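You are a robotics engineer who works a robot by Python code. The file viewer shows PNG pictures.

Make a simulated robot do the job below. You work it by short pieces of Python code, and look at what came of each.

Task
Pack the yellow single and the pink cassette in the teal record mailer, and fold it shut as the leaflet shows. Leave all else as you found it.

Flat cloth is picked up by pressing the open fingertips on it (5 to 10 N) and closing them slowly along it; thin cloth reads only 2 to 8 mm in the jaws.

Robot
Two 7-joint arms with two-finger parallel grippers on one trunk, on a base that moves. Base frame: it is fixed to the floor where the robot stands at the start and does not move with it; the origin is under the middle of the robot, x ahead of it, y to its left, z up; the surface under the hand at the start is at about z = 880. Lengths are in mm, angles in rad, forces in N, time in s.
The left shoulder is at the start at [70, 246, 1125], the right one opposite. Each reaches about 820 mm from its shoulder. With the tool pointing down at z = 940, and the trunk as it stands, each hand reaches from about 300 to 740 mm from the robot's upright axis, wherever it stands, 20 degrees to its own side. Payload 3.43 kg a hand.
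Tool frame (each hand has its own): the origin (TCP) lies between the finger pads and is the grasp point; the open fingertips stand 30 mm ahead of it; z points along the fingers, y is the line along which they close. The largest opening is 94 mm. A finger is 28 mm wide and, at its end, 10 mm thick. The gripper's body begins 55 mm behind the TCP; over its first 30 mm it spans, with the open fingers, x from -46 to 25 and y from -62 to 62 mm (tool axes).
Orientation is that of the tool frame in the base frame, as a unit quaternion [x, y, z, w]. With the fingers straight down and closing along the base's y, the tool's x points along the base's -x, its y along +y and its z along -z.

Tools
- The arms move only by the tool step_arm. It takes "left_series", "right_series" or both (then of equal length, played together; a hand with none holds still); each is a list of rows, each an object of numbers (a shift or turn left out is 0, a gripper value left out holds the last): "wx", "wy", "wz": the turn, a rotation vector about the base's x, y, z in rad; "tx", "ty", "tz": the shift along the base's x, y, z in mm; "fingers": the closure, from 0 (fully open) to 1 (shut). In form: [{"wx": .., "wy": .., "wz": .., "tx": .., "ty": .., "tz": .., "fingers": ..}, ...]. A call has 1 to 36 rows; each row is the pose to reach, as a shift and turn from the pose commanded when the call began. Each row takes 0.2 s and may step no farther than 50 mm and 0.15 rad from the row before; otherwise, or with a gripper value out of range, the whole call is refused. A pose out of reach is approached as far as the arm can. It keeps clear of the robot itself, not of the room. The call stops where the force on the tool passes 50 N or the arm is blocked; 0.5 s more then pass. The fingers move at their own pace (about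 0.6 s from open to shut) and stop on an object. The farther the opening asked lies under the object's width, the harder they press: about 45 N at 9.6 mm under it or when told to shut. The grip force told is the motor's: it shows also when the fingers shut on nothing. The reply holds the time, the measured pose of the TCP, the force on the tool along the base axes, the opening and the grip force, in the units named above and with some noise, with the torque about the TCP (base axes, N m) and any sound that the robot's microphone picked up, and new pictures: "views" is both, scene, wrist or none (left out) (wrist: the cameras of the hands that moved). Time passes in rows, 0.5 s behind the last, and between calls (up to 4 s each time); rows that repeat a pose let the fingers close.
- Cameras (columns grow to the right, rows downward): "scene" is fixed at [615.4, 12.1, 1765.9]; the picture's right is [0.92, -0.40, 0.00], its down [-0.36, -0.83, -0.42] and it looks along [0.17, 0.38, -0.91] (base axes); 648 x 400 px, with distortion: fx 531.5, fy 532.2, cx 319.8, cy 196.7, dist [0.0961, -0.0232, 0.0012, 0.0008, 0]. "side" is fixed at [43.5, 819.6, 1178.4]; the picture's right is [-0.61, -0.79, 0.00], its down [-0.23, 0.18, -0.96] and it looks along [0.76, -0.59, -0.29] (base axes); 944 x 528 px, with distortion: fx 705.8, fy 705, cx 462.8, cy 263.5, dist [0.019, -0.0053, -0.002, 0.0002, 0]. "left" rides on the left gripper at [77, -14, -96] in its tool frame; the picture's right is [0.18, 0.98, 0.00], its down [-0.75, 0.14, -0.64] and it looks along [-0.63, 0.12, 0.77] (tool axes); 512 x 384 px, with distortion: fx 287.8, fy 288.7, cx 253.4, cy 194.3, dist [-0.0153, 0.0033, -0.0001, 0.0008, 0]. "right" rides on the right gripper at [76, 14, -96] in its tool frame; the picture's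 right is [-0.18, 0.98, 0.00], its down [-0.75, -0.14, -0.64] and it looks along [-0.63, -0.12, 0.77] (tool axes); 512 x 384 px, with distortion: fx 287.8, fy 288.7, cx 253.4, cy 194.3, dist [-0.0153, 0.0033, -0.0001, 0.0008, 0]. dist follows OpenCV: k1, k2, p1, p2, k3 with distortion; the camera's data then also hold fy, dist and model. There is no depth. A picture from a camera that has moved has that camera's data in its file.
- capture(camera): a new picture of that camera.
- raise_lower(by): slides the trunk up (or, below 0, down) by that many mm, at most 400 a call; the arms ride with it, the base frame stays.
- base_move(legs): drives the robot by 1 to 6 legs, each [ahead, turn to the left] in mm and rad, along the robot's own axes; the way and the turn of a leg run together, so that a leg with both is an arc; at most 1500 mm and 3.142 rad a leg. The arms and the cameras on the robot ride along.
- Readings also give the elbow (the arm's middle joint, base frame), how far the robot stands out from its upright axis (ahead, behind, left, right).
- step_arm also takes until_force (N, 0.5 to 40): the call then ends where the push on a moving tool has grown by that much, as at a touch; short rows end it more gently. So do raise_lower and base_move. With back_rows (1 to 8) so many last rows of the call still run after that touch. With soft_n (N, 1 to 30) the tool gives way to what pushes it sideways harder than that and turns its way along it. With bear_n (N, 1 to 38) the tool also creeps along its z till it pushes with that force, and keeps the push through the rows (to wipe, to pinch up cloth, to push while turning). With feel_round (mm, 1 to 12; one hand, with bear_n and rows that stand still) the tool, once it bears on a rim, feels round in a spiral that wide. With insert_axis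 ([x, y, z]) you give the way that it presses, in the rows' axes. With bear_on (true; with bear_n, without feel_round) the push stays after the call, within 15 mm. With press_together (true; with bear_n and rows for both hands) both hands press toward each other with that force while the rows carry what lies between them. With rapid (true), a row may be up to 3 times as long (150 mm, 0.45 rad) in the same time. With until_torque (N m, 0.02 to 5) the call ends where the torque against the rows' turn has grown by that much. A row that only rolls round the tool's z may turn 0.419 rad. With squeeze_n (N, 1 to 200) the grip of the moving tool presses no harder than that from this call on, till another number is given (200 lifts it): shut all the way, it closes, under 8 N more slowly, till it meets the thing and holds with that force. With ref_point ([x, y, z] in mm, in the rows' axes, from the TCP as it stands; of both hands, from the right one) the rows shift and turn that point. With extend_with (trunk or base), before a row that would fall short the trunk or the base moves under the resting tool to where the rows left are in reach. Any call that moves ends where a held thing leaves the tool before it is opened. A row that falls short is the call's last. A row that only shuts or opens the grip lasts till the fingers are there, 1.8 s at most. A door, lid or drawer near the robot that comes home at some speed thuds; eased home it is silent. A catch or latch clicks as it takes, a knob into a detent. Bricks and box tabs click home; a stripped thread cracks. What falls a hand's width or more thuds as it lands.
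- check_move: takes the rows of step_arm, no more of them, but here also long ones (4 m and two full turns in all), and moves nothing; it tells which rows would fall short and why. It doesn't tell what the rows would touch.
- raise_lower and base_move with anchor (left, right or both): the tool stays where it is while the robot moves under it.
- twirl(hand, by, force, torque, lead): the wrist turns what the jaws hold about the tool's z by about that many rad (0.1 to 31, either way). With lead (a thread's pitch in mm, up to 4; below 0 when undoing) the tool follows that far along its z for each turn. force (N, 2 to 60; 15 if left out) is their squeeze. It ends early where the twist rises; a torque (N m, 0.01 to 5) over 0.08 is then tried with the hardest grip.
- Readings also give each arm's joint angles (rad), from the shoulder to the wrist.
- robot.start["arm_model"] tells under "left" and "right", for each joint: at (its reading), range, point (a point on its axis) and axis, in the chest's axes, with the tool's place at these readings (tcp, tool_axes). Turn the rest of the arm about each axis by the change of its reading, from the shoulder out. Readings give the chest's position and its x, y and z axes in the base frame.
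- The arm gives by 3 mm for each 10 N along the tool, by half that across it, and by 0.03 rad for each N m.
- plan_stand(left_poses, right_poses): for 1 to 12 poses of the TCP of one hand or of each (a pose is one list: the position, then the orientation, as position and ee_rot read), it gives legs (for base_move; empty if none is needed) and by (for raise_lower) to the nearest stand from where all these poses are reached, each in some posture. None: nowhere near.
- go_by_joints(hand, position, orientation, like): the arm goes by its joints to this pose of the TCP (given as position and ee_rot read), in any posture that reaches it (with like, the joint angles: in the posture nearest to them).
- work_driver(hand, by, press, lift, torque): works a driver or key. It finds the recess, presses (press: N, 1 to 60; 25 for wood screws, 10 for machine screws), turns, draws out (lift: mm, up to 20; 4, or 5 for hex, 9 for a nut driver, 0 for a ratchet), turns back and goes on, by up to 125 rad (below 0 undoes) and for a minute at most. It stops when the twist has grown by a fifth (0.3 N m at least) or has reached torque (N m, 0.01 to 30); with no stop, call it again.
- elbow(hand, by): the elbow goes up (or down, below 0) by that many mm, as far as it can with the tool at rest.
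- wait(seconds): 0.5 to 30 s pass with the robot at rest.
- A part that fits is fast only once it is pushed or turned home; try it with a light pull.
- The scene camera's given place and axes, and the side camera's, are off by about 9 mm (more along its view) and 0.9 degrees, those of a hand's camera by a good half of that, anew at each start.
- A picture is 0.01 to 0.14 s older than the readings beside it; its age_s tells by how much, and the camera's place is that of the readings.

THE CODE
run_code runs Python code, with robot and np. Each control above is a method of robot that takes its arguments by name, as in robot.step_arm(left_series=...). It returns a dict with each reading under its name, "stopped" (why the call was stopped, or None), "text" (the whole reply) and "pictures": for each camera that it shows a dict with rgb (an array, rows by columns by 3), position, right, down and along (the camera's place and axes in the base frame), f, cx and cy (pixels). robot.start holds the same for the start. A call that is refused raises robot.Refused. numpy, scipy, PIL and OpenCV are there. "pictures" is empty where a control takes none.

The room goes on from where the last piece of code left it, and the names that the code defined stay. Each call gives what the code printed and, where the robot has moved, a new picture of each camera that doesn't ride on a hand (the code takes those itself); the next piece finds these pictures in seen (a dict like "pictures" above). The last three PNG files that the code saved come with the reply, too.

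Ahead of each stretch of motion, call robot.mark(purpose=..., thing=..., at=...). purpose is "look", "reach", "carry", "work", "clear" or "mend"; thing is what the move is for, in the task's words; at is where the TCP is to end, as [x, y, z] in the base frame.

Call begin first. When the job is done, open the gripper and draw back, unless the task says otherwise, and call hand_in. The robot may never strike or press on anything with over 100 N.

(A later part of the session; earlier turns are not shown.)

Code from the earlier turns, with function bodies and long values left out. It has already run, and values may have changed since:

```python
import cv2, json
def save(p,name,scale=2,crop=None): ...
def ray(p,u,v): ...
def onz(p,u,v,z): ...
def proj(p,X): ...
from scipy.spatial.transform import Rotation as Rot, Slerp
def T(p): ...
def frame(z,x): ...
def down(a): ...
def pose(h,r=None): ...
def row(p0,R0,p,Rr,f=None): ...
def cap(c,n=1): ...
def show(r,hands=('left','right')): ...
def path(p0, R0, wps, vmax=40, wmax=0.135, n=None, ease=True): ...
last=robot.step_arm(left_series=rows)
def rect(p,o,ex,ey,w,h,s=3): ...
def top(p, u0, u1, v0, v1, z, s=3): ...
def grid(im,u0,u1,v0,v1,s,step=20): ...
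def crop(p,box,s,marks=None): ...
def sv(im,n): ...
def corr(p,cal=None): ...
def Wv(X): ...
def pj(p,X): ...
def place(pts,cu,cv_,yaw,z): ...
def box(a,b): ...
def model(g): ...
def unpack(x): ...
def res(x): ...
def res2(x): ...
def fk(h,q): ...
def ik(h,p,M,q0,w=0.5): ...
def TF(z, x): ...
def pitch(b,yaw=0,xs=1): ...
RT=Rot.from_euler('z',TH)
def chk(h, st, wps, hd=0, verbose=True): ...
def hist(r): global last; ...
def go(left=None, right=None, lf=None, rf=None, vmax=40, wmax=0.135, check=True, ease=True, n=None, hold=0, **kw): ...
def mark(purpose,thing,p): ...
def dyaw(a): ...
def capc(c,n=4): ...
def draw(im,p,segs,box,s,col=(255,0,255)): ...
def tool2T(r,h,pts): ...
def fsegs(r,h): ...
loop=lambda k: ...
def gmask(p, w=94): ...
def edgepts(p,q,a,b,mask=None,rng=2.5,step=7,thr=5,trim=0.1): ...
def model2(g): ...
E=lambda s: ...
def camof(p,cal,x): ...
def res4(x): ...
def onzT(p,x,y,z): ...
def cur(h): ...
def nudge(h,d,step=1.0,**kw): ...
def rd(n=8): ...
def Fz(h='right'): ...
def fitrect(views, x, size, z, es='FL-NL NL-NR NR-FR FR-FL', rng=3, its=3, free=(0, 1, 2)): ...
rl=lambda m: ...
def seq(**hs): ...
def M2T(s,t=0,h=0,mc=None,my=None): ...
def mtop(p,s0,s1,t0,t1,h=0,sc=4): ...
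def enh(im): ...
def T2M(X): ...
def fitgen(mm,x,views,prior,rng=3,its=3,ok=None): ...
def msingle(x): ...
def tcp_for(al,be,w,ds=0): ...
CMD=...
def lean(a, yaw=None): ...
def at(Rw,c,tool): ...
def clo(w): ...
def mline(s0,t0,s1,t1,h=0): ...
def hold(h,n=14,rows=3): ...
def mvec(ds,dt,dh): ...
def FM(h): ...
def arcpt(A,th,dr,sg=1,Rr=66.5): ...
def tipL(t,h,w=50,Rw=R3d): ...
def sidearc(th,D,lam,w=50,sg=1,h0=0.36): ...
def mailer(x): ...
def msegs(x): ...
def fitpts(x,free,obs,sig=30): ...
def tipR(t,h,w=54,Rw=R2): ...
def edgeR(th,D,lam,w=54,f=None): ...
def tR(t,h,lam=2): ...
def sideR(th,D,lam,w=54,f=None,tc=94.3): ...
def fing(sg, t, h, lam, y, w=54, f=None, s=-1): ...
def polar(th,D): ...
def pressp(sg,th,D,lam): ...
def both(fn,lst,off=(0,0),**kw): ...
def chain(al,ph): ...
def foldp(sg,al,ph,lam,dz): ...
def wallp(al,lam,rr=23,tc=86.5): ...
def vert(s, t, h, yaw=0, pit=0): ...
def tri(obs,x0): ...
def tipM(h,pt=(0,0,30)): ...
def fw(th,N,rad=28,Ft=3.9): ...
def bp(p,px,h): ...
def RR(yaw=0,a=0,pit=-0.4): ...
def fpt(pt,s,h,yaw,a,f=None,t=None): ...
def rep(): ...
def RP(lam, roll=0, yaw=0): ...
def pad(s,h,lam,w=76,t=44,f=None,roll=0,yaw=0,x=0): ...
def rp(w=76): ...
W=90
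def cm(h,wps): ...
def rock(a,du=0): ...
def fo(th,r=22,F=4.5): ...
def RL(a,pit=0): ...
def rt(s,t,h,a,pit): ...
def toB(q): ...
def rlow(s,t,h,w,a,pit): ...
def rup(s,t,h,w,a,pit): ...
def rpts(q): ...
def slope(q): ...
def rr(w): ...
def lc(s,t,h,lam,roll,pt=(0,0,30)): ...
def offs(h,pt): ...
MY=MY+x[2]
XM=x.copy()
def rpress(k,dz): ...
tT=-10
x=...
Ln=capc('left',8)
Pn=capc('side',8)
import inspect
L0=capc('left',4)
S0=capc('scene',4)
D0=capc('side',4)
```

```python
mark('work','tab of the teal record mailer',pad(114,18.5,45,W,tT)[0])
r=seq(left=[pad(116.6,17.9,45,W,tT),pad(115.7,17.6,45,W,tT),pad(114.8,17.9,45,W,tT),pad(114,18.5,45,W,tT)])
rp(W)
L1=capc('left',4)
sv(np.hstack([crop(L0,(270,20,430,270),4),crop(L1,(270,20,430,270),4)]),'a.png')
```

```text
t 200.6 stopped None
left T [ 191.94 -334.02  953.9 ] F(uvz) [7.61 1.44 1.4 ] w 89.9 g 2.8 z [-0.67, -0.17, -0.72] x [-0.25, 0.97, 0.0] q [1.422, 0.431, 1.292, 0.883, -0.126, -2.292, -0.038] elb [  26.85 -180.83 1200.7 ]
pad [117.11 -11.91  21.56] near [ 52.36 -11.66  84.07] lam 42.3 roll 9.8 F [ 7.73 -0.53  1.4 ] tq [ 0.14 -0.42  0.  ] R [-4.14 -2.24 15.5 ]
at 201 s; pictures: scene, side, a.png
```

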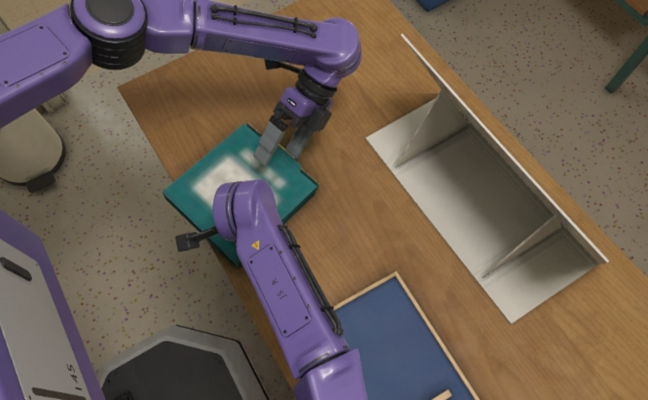

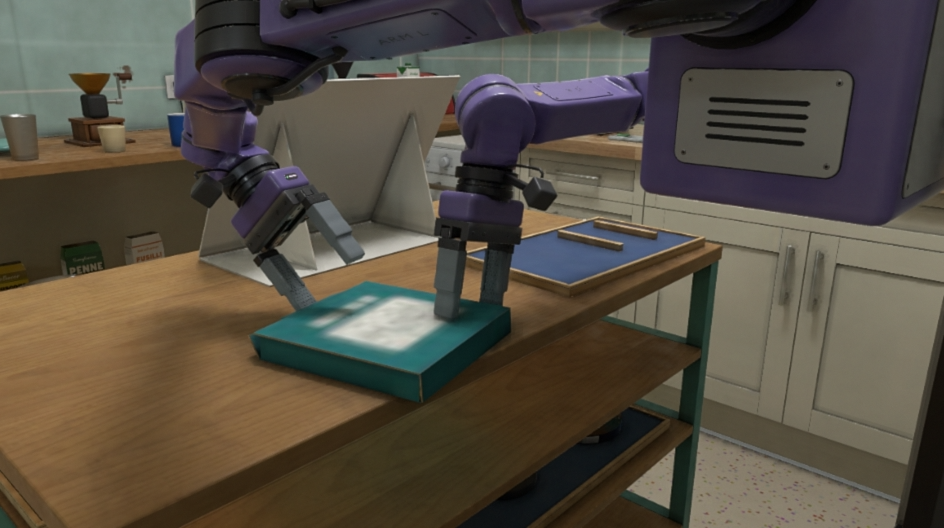

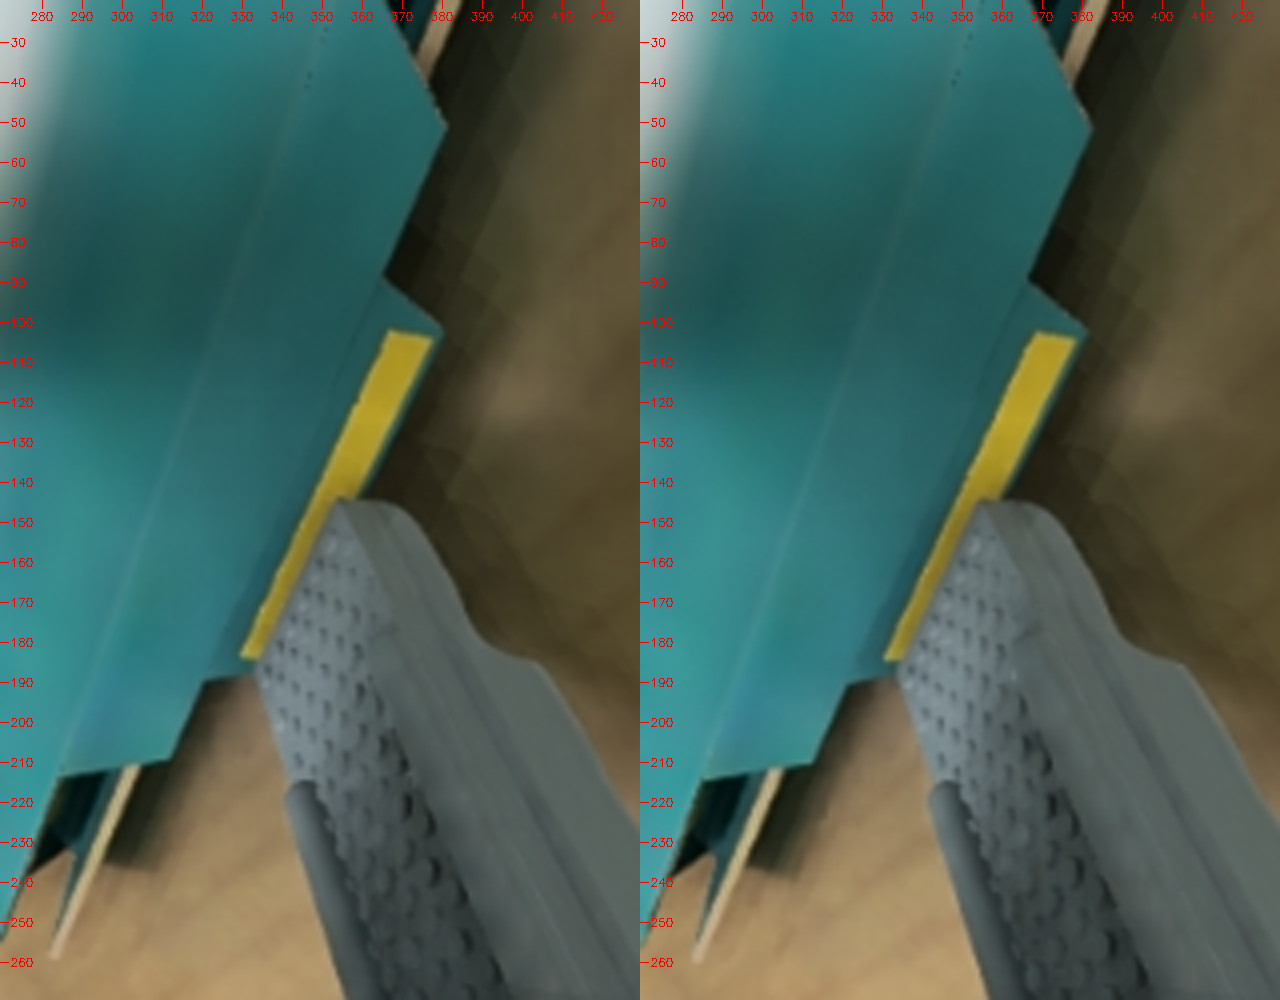

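```python
S1=capc('scene',4);D1=capc('side',4)
def flow(a,b,pts,w=21):
    g=lambda p:cv2.cvtColor(np.ascontiguousarray(p['rgb']).astype(np.uint8),cv2.COLOR_RGB2GRAY)
    P=np.array(pts,np.float32).reshape(-1,1,2)
    Q,st,e=cv2.calcOpticalFlowPyrLK(g(a),g(b),P,None,winSize=(w,w),maxLevel=1)
    return (Q-P).reshape(-1,2).round(2)
names=['lockR','tabR','tabL','lockL','lidcorner','wallcorner','tray','rightfinger','ownfinger','wood1','wood2']
pts=[(381,51),(379,102),(331,184),(312,209),(270,255),(283,259),(146,216),(158,92),(355,145),(220,240),(440,100)]
for n,d in zip(names,flow(L0,L1,pts,15)):print(n,d)
print('scene',flow(S0,S1,[(247,124),(164,193),(318,186),(238,264)],11))
print('side',flow(D0,D1,[(421,376),(421,400),(510,308),(254,337),(365,282)],11))
print(T(L1['position'])-T(L0['position']), np.degrees(np.cross(L0['along'],L1['along'])))
print([l for l in last['text'].split('\n')])
```

```text
lockR [1.49 0.21]
tabR [0.87 0.17]
tabL [0.84 0.56]
lockL [0.72 1.01]
lidcorner [ 0.71 -0.02]
wallcorner [0.73 0.83]
tray [-1.24  0.14]
rightfinger [-0.58  0.66]
ownfinger [0.98 0.19]
wood1 [0.11 0.93]
wood2 [-1.34  2.66]
scene [[-0.04  0.13]
 [-0.07  0.15]
 [-0.21 -0.06]
 [ 0.41  0.19]]
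side [[ 0.04  0.34]
 [ 0.11 -0.17]
 [ 0.24  0.07]
 [ 0.03 -0.02]
 [ 0.09  0.01]]
[-1.39 -0.49  0.5 ] [ 0.23 -0.12  0.09]
['clock: 200.6', 'left_position: [741.3, 475.7, 953.9]', 'left_ee_rot: [0.51, 0.774, -0.312, -0.207]', 'left_wrist_force: [7.3, 2.6, 1.4]', 'left_torque: [0.2, -0.39, 0.0]', 'left_width: 89.9', 'left_grasp_force: 2.8', 'left_joint angles: [1.422, 0.431, 1.292, 0.883, -0.126, -2.292, -0.038]', 'left_elbow: [554.5, 601.5, 1200.7]', 'right_position: [615.9, 352.8, 930.5]', 'right_ee_rot: [-0.086, 0.989, 0.118, -0.033]', 'right_wrist_force: [-2.9, -3.7, 15.5]', 'right_still pressing with: 15', 'right_torque: [0.53, -0.03, 0.06]', 'right_width: 66.0', 'right_grasp_force: 0.4', 'right_joint angles: [1.162, 0.251, 1.571, 1.763, 0.77, 1.566, -2.14]', 'right_elbow: [629.1, -25.1, 1136.4]', "left joints allow a turn about the tool's z of: [3.491, -3.665]", 'trunk travel left (down, up): [-831.0, 9.0]', 'robot x, y, heading: [260.1, 215.7, 0.134]', 'stands out: [693.0, 272.0, 413.0, 341.0]', 'chest position: [260.8, 217.0, 1249.0]', 'chest axes: [[0.9915, 0.1304, 0.0002], [-0.1304, 0.9915, 0.0007], [-0.0001, -0.0007, 1.0]]']
at 201 s; pictures: none, as the robot has not moved
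```

```python
r=seq(left=[pad(113.2,17.7,45,W,tT),pad(112.4,17,45,W,tT),pad(111.6,16.3,45,W,tT)])
rp(W)
L2=capc('left',4)
for n,d in zip(names,flow(L1,L2,pts,15)):print(n,d)
sv(np.hstack([crop(L1,(270,20,430,270),4),crop(L2,(270,20,430,270),4)]),'a.png')
```

```text
t 201.6 stopped None
left T [ 191.01 -333.47  952.4 ] F(uvz) [6.9  2.67 3.4 ] w 90.0 g 1.5 z [-0.67, -0.18, -0.72] x [-0.25, 0.97, -0.0] q [1.421, 0.438, 1.292, 0.895, -0.134, -2.278, -0.042] elb [  26.16 -179.41 1199.1 ]
pad [116.3  -11.39  20.05] near [ 51.62 -10.96  82.63] lam 42.3 roll 10.1 F [7.34 0.84 3.4 ] tq [ 0.09 -0.43 -0.01] R [-3.92 -3.75 14.7 ]
lockR [2.68 2.17]
tabR [-13.38  17.78]
tabL [3.11 1.05]
lockL [1.43 2.81]
lidcorner [0.51 3.56]
wallcorner [1.26 2.66]
tray [-0.05  1.29]
rightfinger [-0.58  1.53]
ownfinger [  9.57 -23.61]
wood1 [0.18 2.19]
wood2 [12.67 -9.55]
at 203 s; pictures: scene, side, a.png
```

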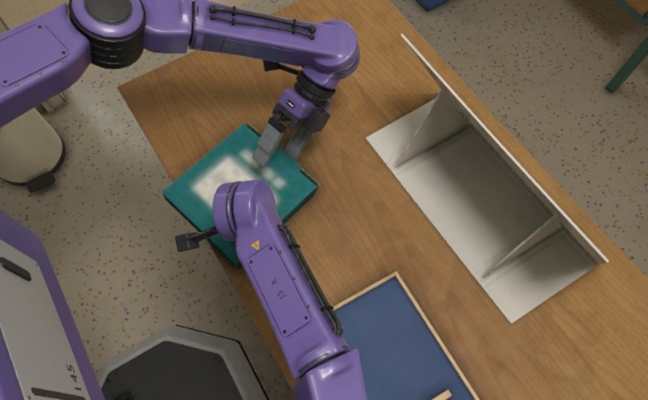

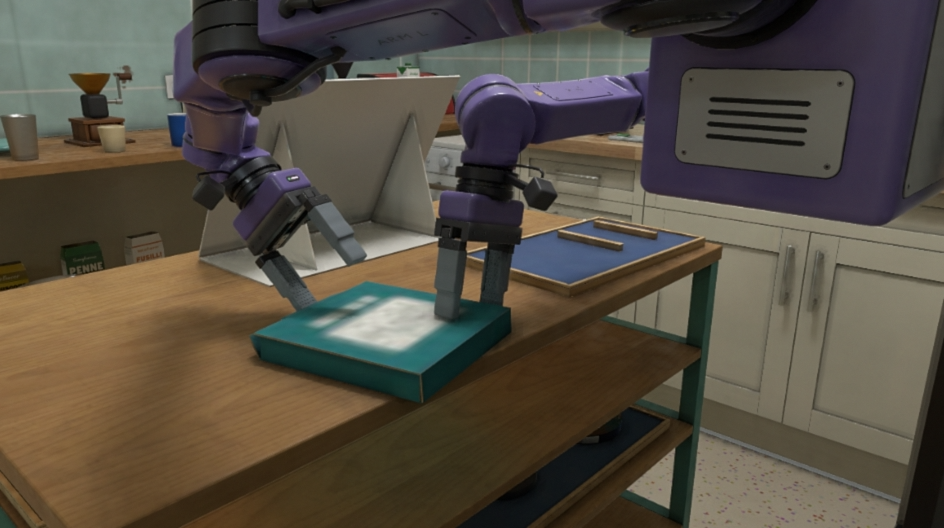

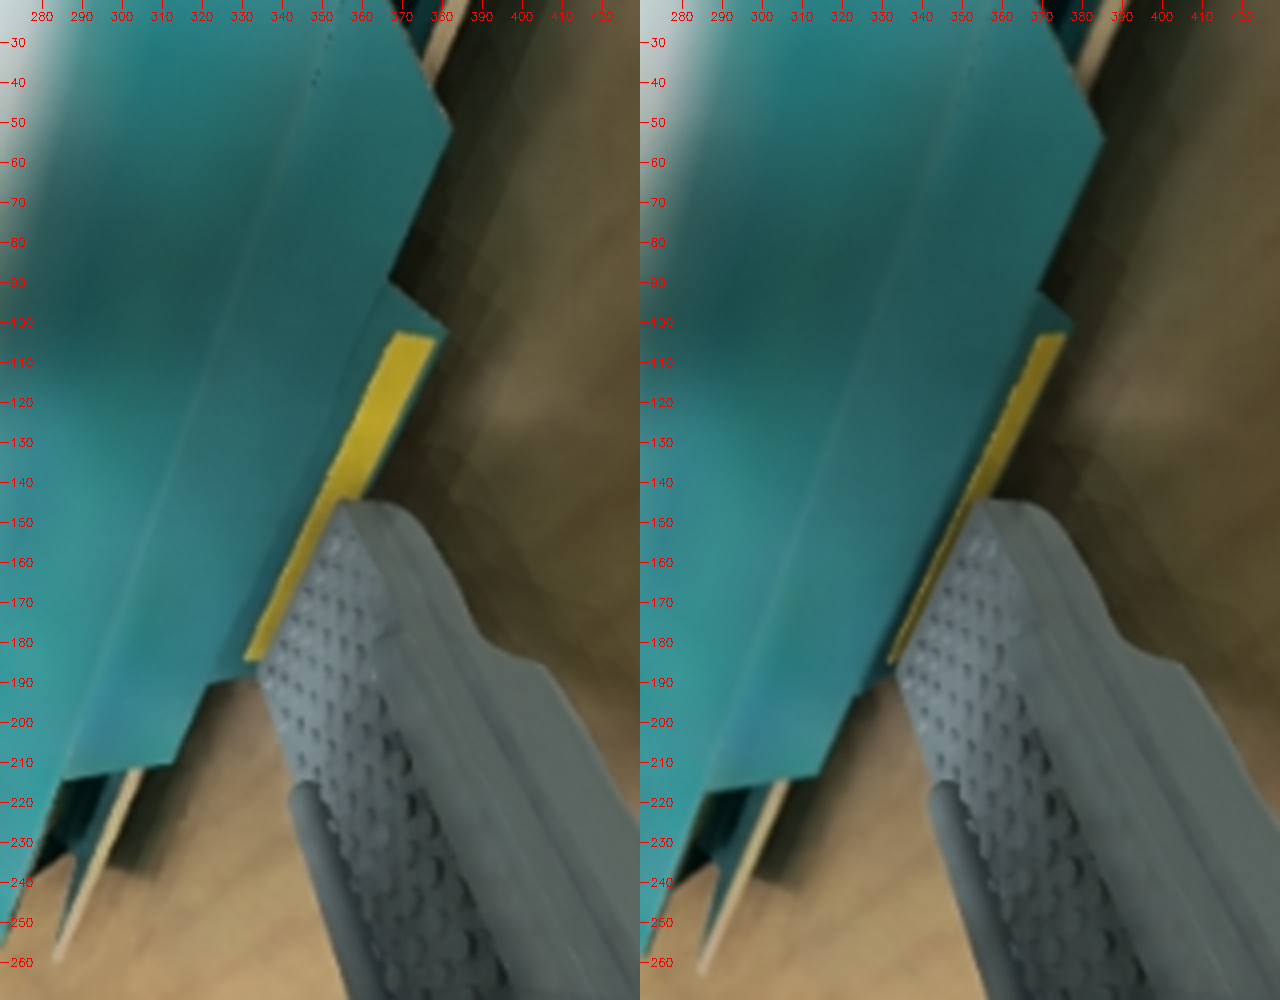

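```python
mark('work','tab of the teal record mailer',pad(107.5,18.3,45,W,tT)[0])
r=seq(left=[pad(110.6,16.3,45,W,tT),pad(109.6,16.6,45,W,tT),pad(108.6,17.2,45,W,tT),pad(107.6,18.0,45,W,tT)])
rp(W)
L3=capc('left',4)
for n,d in zip(names,flow(L2,L3,pts,15)):print(n,d)
sv(np.hstack([crop(L2,(270,20,430,270),4),crop(L3,(270,20,430,270),4)]),'a.png')
```

```text
t 203.5 stopped None
left T [ 184.78 -335.12  952.7 ] F(uvz) [ 7.17  1.81 -0.8 ] w 90.1 g 2.8 z [-0.68, -0.17, -0.72] x [-0.25, 0.97, 0.0] q [1.424, 0.456, 1.29, 0.934, -0.141, -2.26, -0.037] elb [  24.6  -174.51 1201.9 ]
pad [109.74 -11.27  20.33] near [ 45.19 -10.95  83.04] lam 42.5 roll 9.9 F [ 7.39 -0.06 -0.8 ] tq [ 0.13 -0.38  0.  ] R [-5.34 -2.25 14.5 ]
lockR [12.04  3.75]
tabR [ 21.27 -46.19]
tabL [ 3.62 10.52]
lockL [6.75 5.53]
lidcorner [5.56 4.22]
wallcorner [-2.22 -2.77]
tray [ 0.15 -0.51]
rightfinger [4.19 2.17]
ownfinger [0.27 0.55]
wood1 [3.66 3.11]
wood2 [14.49  2.13]
at 204 s; pictures: scene, side, a.png
```

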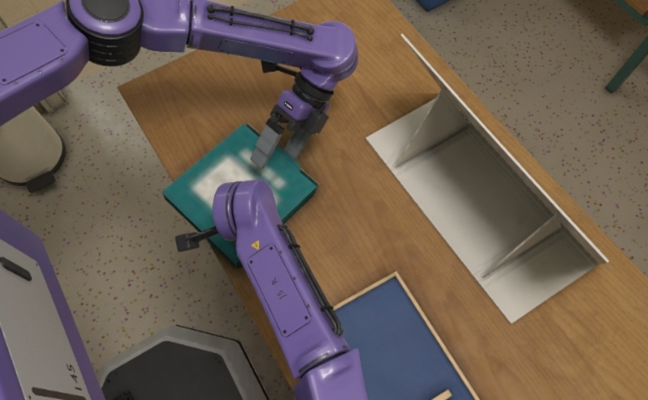

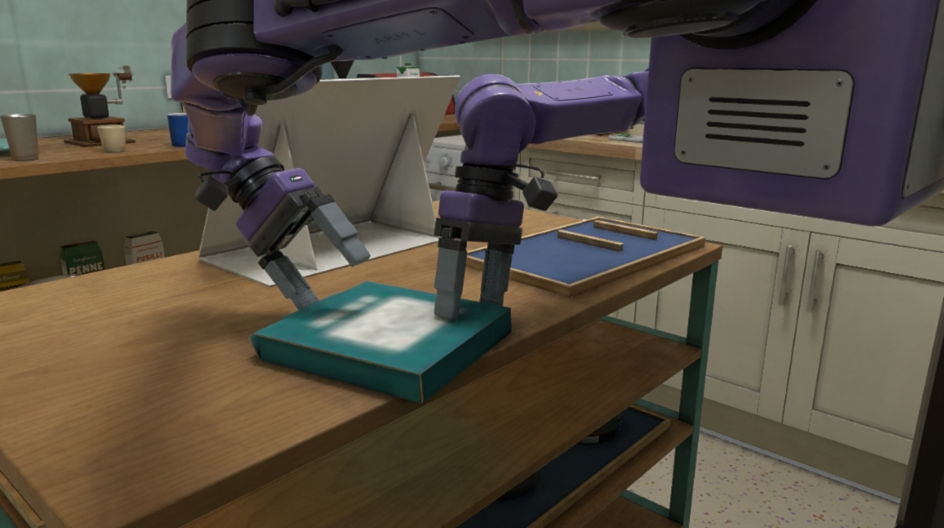

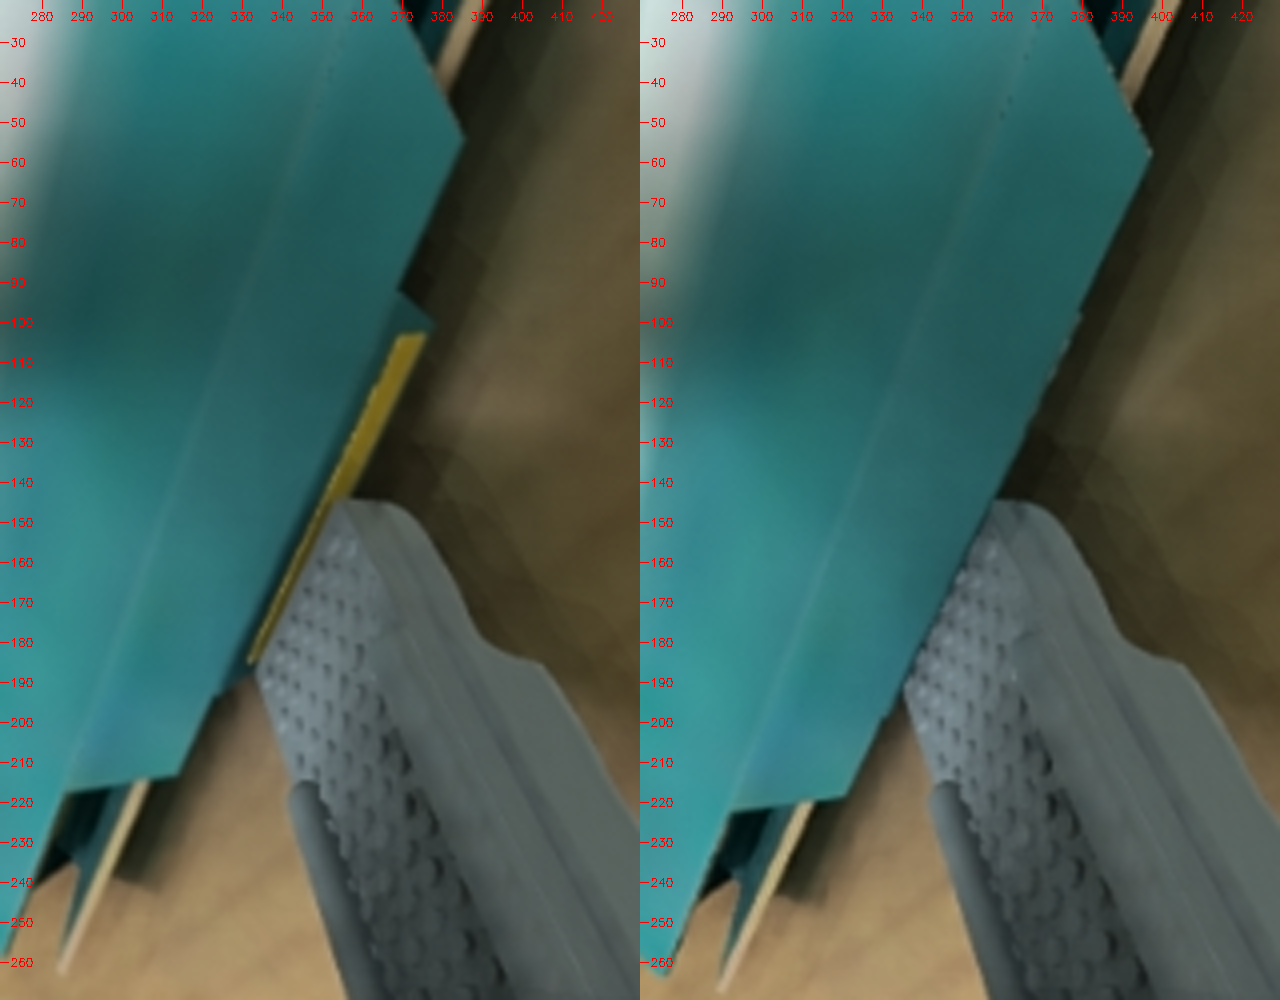

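```python
mark('work','tab of the teal record mailer',pad(106.2,24,45,W,tT)[0])
r=seq(left=[pad(106.8,19.4,45,W,tT),pad(106.3,21,45,W,tT),pad(106.1,22.5,45,W,tT),pad(106.1,24,45,W,tT)])
rp(W)
L4=capc('left',4)
for n,d in zip(names,flow(L3,L4,pts,15)):print(n,d)
sv(np.hstack([crop(L3,(270,20,430,280),4),crop(L4,(270,20,430,280),4)]),'a.png')
```

```text
t 204.7 stopped None
left T [ 184.24 -334.03  954.9 ] F(uvz) [ 8.42  3.34 -4.7 ] w 90.5 g 5.1 z [-0.67, -0.17, -0.72] x [-0.25, 0.97, 0.0] q [1.436, 0.469, 1.286, 0.963, -0.14, -2.255, -0.024] elb [  22.46 -169.41 1203.9 ]
pad [109.59  -9.94  22.55] near [44.93 -9.89 85.14] lam 42.4 roll 9.9 F [ 8.99  1.1  -4.7 ] tq [ 0.15 -0.41  0.02] R [-7.81 -2.16 15.  ]
lockR [ 1.17 -4.52]
tabR [-1.08  6.37]
tabL [  7.51 -12.58]
lockL [-159.3  -107.51]
lidcorner [ 3.42 -3.08]
wallcorner [ 5.66 -8.46]
tray [ 1.27 -2.6 ]
rightfinger [ 4.05 -0.42]
ownfinger [1.43 0.26]
wood1 [ 2.7  -1.49]
wood2 [2.1  8.26]
at 205 s; pictures: scene, side, a.png
```

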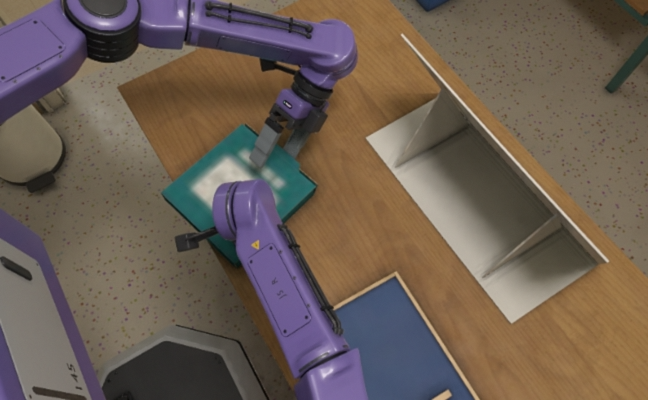

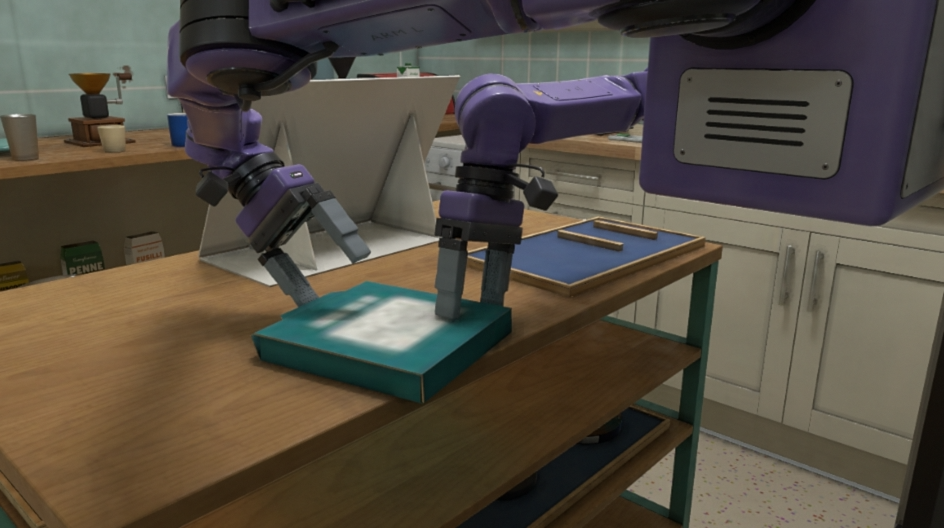

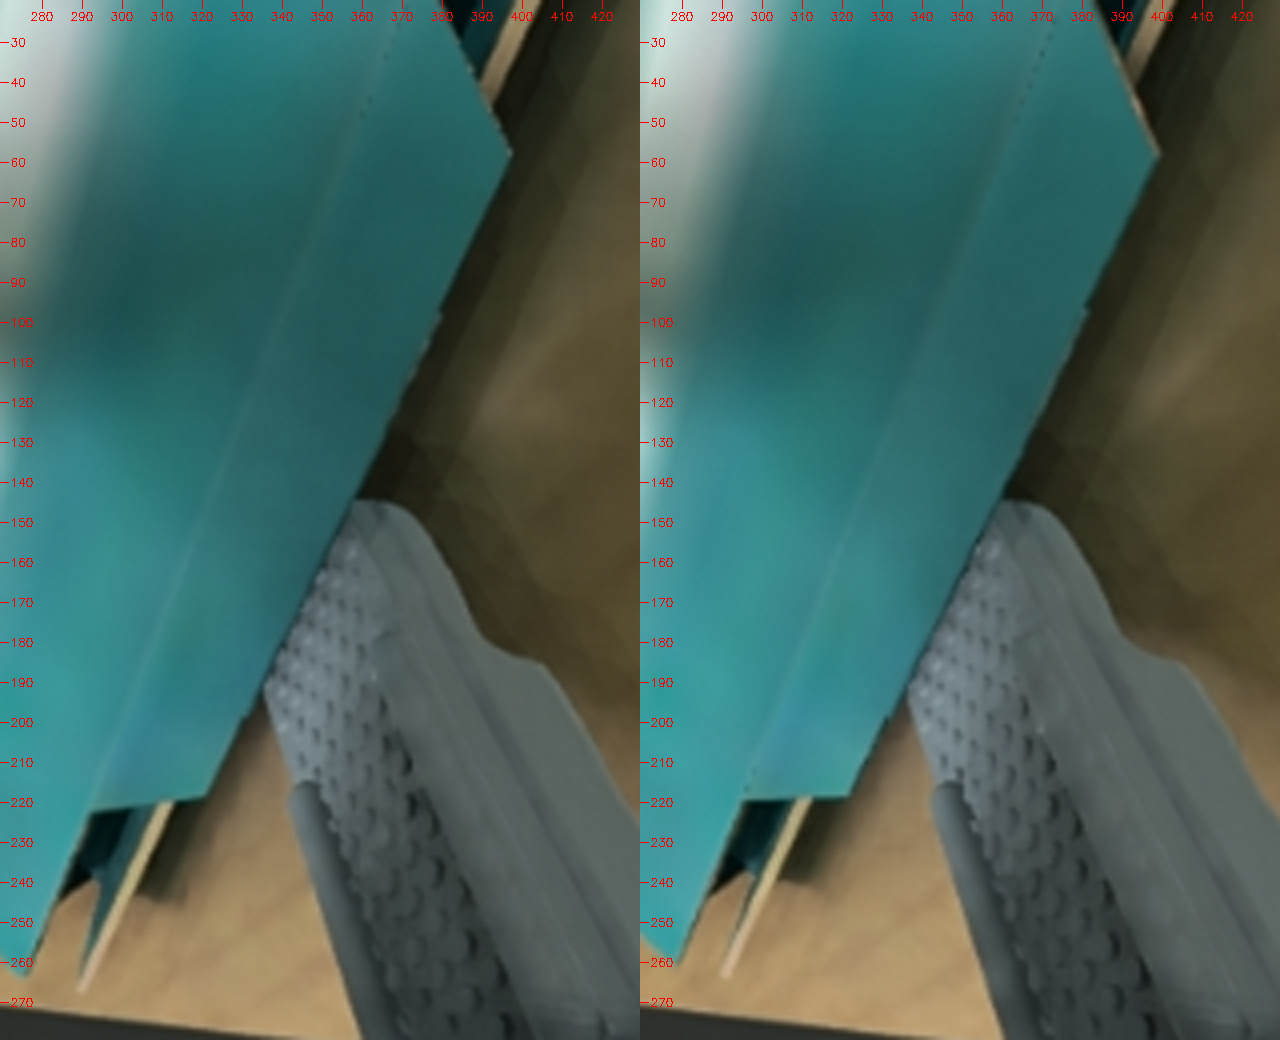

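```python
W2=50;PIT=18;tB=-75
def P2(sB,hB,sA,hA,pit=PIT,w=W2,tb=tB,f=None):
    d=w+10;roll=np.arcsin((hA-hB)/d);yaw=np.arcsin((sB-sA)/(d*np.cos(roll)))
    R_=Rot.from_euler('z',np.radians(MY)+yaw)*Rot.from_euler('x',roll)*Rot.from_euler('y',pit,degrees=True)*frame([0,0,-1],[1,0,0])
    return (*at(R_,M2T(sB,tb,hB),(-14,w/2+10,30)),f)
def fpts(p,R_,w):
    P=[(x,sg*(w/2+y),z) for sg in(1,-1) for x in(-14,14) for y in(0,10) for z in(30,15,0)]
    return T2M(p+R_.apply(P))
start=P2(122,17,132,36)
mid=at(Rot.from_euler('z',-50,degrees=True)*RP(28),M2T(140,-42,34),(0,35,30))
wps=[pad(126,25,45,W,tT)[:2],mid,start[:2]]
p0,R0=Wv(pad(116,22.5,45,W,tT)[0]),RT*RP(45)
out=path(p0,R0,[(Wv(p),RT*R_) for p,R_ in wps],30,0.135)
ws=np.interp(np.linspace(0,1,len(out)),[0,.25,.9,1],[90,90,W2,W2])
for (p,R_),w in zip(out,ws):
    Q=fpts(T(p),RT.inv()*R_,w);near=Q[Q[:,0]<122]
    print(T2M(T(p)).round(0),'w',round(w),'minh',Q[:,2].min().round(1),'minh(s<122)',near[:,2].min().round(1) if len(near) else None,'B smin',Q[:12,0].min().round(1),'cam',(T(p)+(RT.inv()*R_).apply([77,-14,-96])).round(0),'wr',(T(p)+(RT.inv()*R_).apply([0,0,-205])).round(0))
print(cm('left',[pad(116,22.5,45,W,tT)]+wps+[P2(97,21,107,35),P2(97,21,97,19)]))
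```

```text
[116. -10.  78.] w 90 minh 18.0 minh(s<122) 88.3 B smin 126.9 cam [ 239. -241. 1035.] wr [ 342. -295. 1103.]
[121. -13.  78.] w 90 minh 18.5 minh(s<122) 86.0 B smin 131.7 cam [ 252. -247. 1036.] wr [ 344. -312. 1109.]
[124. -15.  78.] w 90 minh 19.2 minh(s<122) 83.6 B smin 134.4 cam [ 262. -254. 1038.] wr [ 342. -329. 1114.]
[125. -18.  78.] w 90 minh 20.0 minh(s<122) 81.1 B smin 135.5 cam [ 269. -262. 1039.] wr [ 337. -345. 1120.]
[126. -20.  78.] w 88 minh 21.6 minh(s<122) 78.0 B smin 134.8 cam [ 276. -270. 1041.] wr [ 330. -361. 1125.]
[127. -23.  77.] w 83 minh 23.9 minh(s<122) 74.5 B smin 132.9 cam [ 281. -280. 1043.] wr [ 320. -375. 1129.]
[127. -26.  77.] w 79 minh 26.0 minh(s<122) 71.2 B smin 131.3 cam [ 286. -290. 1045.] wr [ 310. -388. 1133.]
[129. -29.  77.] w 75 minh 28.1 minh(s<122) 68.1 B smin 130.5 cam [ 290. -300. 1048.] wr [ 299. -400. 1137.]
[131. -32.  76.] w 70 minh 27.8 minh(s<122) 65.0 B smin 127.7 cam [ 300. -307. 1043.] wr [ 299. -403. 1137.]
[134. -36.  73.] w 66 minh 26.1 minh(s<122) 63.0 B smin 125.3 cam [ 310. -316. 1037.] wr [ 301. -407. 1135.]
[137. -39.  70.] w 61 minh 23.4 minh(s<122) 58.3 B smin 123.6 cam [ 320. -325. 1029.] wr [ 303. -410. 1132.]
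[140. -43.  65.] w 57 minh 19.9 minh(s<122) 52.5 B smin 122.6 cam [ 329. -335. 1021.] wr [ 305. -413. 1128.]
[144. -47.  60.] w 53 minh 15.9 minh(s<122) 45.9 B smin 122.5 cam [ 337. -346. 1012.] wr [ 308. -416. 1123.]
[147. -52.  54.] w 50 minh 11.3 minh(s<122) None B smin 122.1 cam [ 344. -358. 1003.] wr [ 311. -419. 1118.]
[149. -54.  51.] w 50 minh 8.8 minh(s<122) None B smin 122.0 cam [ 347. -364.  999.] wr [ 312. -420. 1115.]
every row is in reach
at 205 s; pictures: scene, side
```

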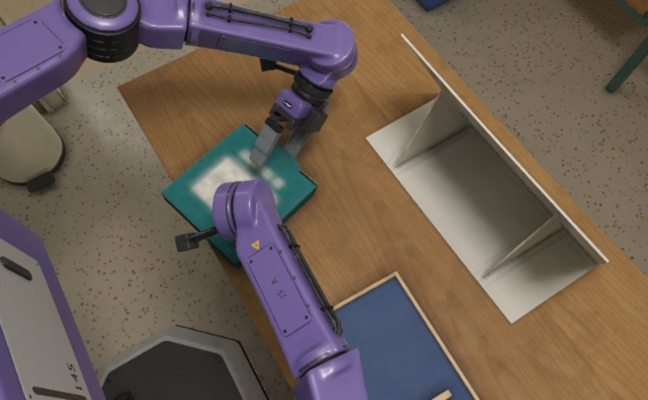

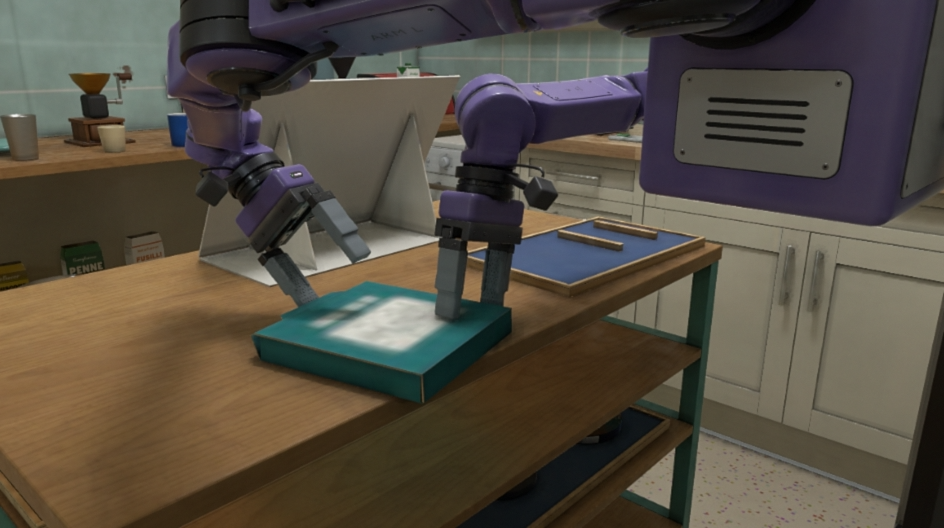

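```python
mark('work','tab of the teal record mailer',pad(106.9,28,45,W,tT)[0])
r=seq(left=[pad(106.4,26,45,W,tT),pad(106.9,28,45,W,tT)])
rp(W)
L5=capc('left',2)
mark('clear','tab of the teal record mailer',pad(124,24,41,W,tT)[0])
r=seq(left=[pad(109.5,25.5,45,W,tT),pad(113,23,44.5,W,tT),pad(118,22.5,43,W,tT),pad(124,24,41,W,tT)])
rp(W)
L6=capc('left',4)
sv(np.hstack([crop(L5,(240,10,420,280),3.5),crop(L6,(240,10,420,280),3.5)]),'a.png')
```

```text
t 205.5 stopped None
left T [ 184.6  -333.68  959.7 ] F(uvz) [ 8.14  3.48 -4.6 ] w 90.4 g 5.1 z [-0.68, -0.17, -0.72] x [-0.25, 0.97, 0.0] q [1.445, 0.473, 1.283, 0.967, -0.127, -2.264, -0.016] elb [  25.43 -169.17 1206.8 ]
pad [109.91  -9.77  27.32] near [45.38 -9.6  90.06] lam 42.5 roll 10.0 F [ 8.75  1.32 -4.6 ] tq [ 0.08 -0.34  0.05] R [-7.93 -2.44 16.5 ]
t 207.5 stopped None
left T [ 194.02 -331.71  955.5 ] F(uvz) [-0.58  0.19  1.  ] w 89.7 g 0.1 z [-0.63, -0.16, -0.76] x [-0.25, 0.97, 0.0] q [1.449, 0.461, 1.286, 0.946, -0.199, -2.213, -0.063] elb [  22.41 -171.03 1204.6 ]
pad [122.57 -10.18  23.87] near [ 54.51 -10.04  82.76] lam 39.4 roll 9.2 F [-0.51  0.33  1.  ] tq [-0.   -0.01  0.  ] R [-1.91 -0.37 14.8 ]
at 207 s; pictures: scene, side, a.png
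```

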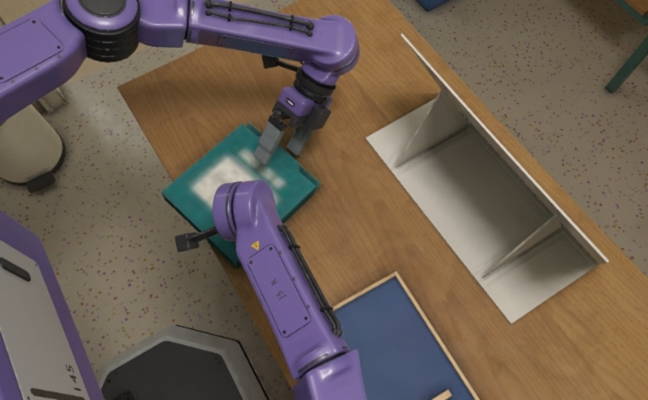

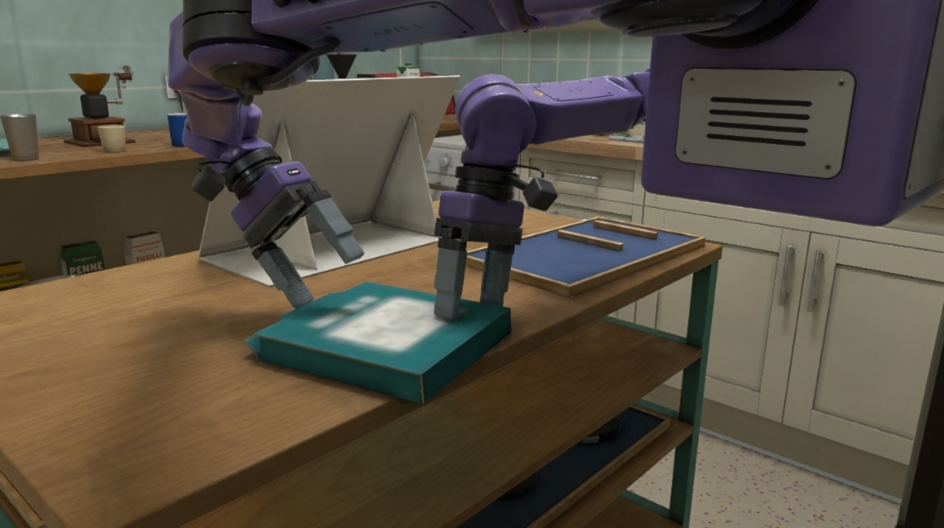

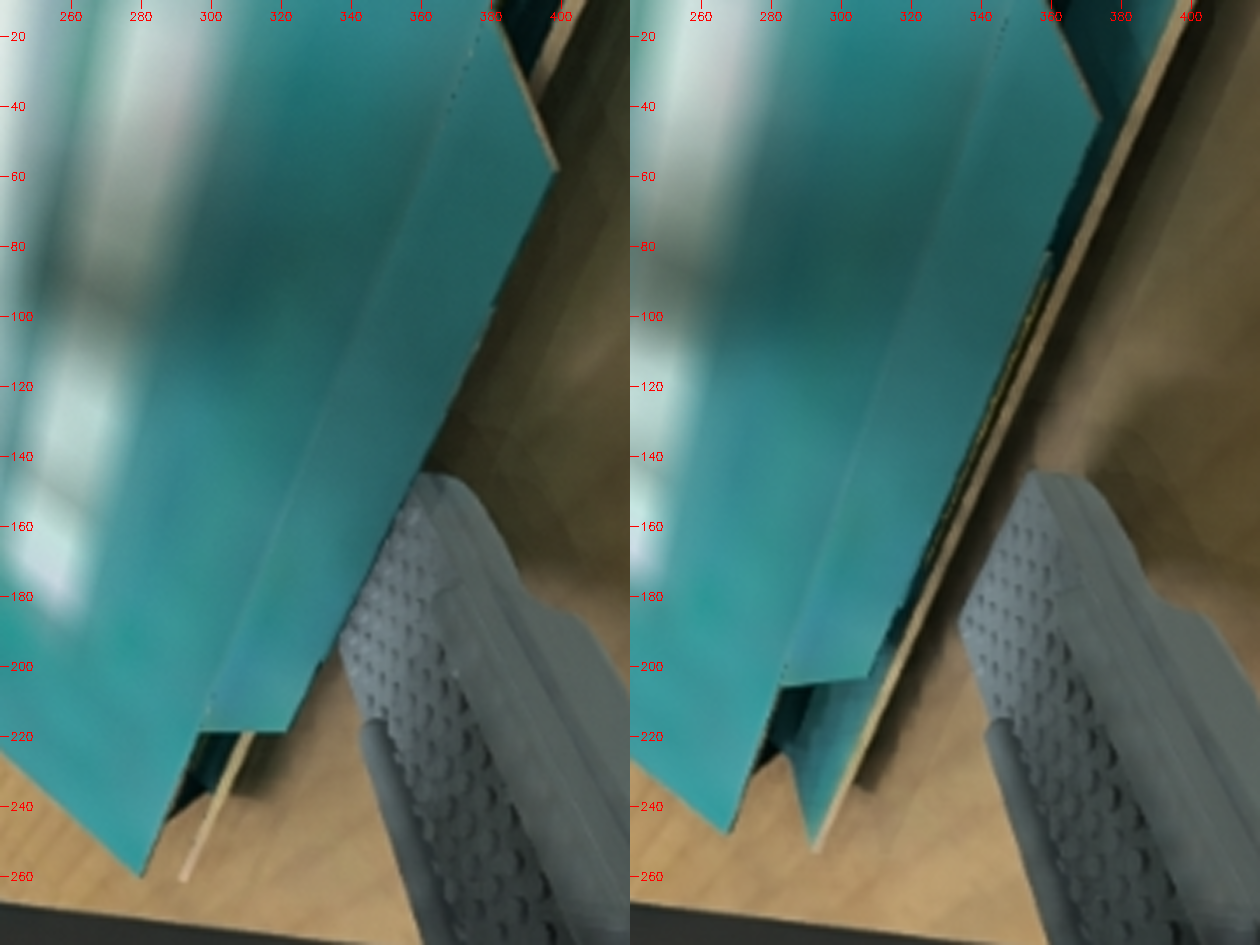

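```python
D6=capc('side',4)
print([k for k in mailer([0,0.7,-0.3,93,75,90,70,62.5,89.4,90.7,5,90])])
x=np.array([0,0.7,-0.3,93,75,90,70,40,89.4,90.7,8,95.])
obs=[(L6,{'dR':(267.5,247.5),'lL':(374,43),'lR':(307,203),'l0R':(282.5,205.5),'fR':(291.5,252.5)}),(D6,{'fL':(245,339.5)})]
x=fitpts(x,[0,1,7,9,10],obs)
box_=np.array((240,10,420,280))
im=draw(crop(L6,box_,3.5),L6,msegs(x),box_,3.5)
b2=np.array((225,280,345,380));im2=draw(crop(D6,b2,8),D6,msegs(x),b2,8)
sv(im,'a.png');sv(im2,'b.png')
m=mailer(x)
for k in('l0R','lR','tR','fR'):print(k,T2M(m[k]))
```

```text
['bFL', 'bNL', 'bNR', 'bFR', 'kLF', 'kLN', 'eLF', 'eLN', 'kRF', 'kRN', 'eRF', 'eRN', 'fL', 'fR', 's1L', 's1R', 's2L', 's2R', 'w0L', 'w0R', 'wL', 'wR', 'd0L', 'd0R', 'dL', 'dR', 'l0L', 'l0R', 'lL', 'lR', 't0L', 't0R', 'tL', 'tR']
x [-2.95  2.32 -0.3  93.   75.   90.   70.   43.71 89.4  90.81  1.88 95.  ] res [-0.4  0.1  0.1 -0.1  0.2  0.4 -0.3 -1.7  0.4  0.5  0.4 -0.7]
l0R [ 97.96 -52.2   27.47]
lR [112.71 -41.28  26.93]
tR [111.7  -22.28  18.  ]
fR [113.29 -93.59  18.55]
at 207 s; pictures: a.png, b.png
```

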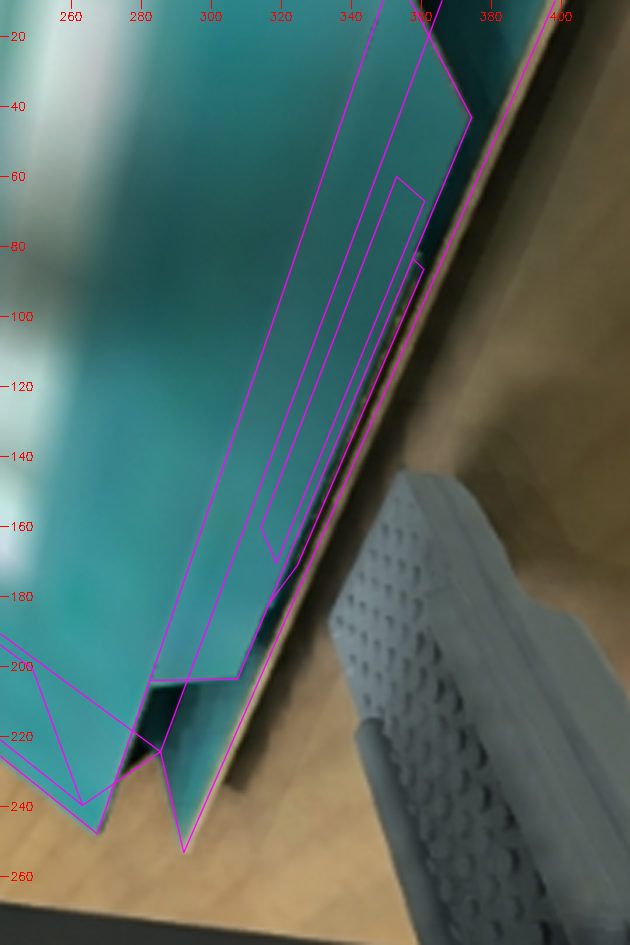

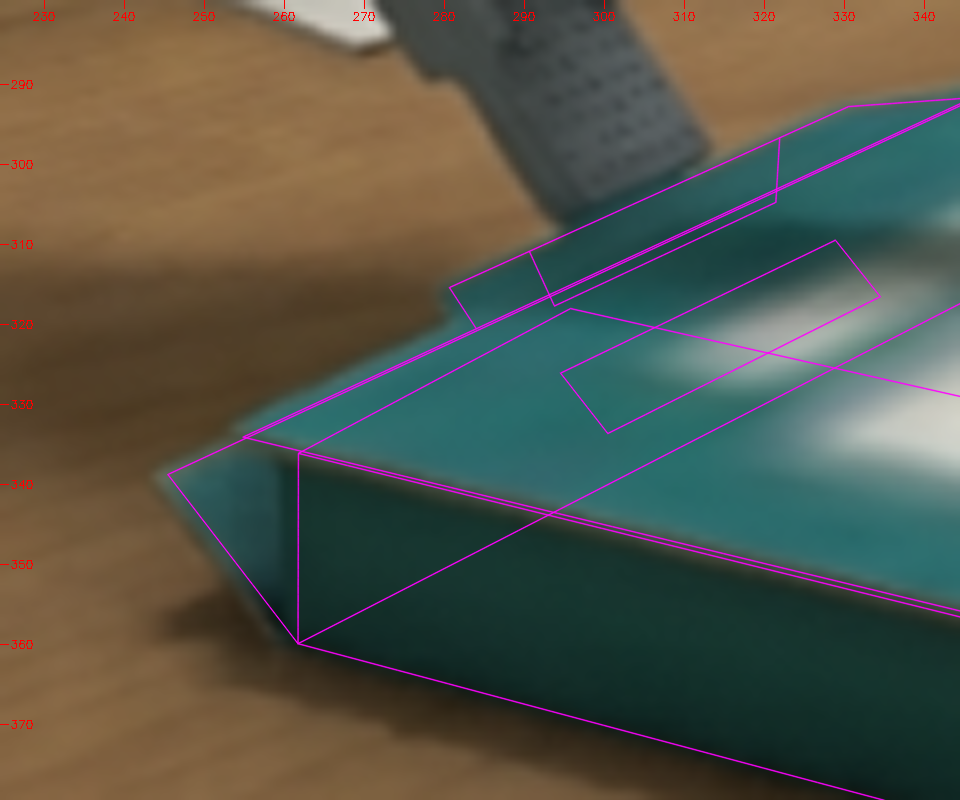

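```python
mark('mend','tab of the teal record mailer',T(pose('right')[0])+[0,0,4])
r=nudge('right',(0,0,8.5),step=2.2);CMD['right']=None
rr(66)
L7=capc('left',4);D7=capc('side',4)
sv(np.hstack([crop(L6,(240,10,420,280),3.5),crop(L7,(240,10,420,280),3.5)]),'a.png')
sv(crop(D7,(225,260,530,420),4),'b.png')
```

```text
t 209.4 stopped None
right T [  48.4  -436.85  932.5 ] F(uvz) [1.25 1.52 1.8 ] w 65.7 g 0.2 z [-0.05, 0.22, -0.97] x [-1.0, -0.02, 0.05] q [1.175, 0.244, 1.567, 1.763, 0.778, 1.583, -2.133] elb [   3.47 -809.08 1136.5 ]
up [-51.21 -37.17  31.18] low [-67.08 -99.51  16.42] F [1.6  1.16 1.8 ] L [-0.19 -0.68 -0.2 ] []
at 209 s; pictures: scene, side, a.png, b.png
```

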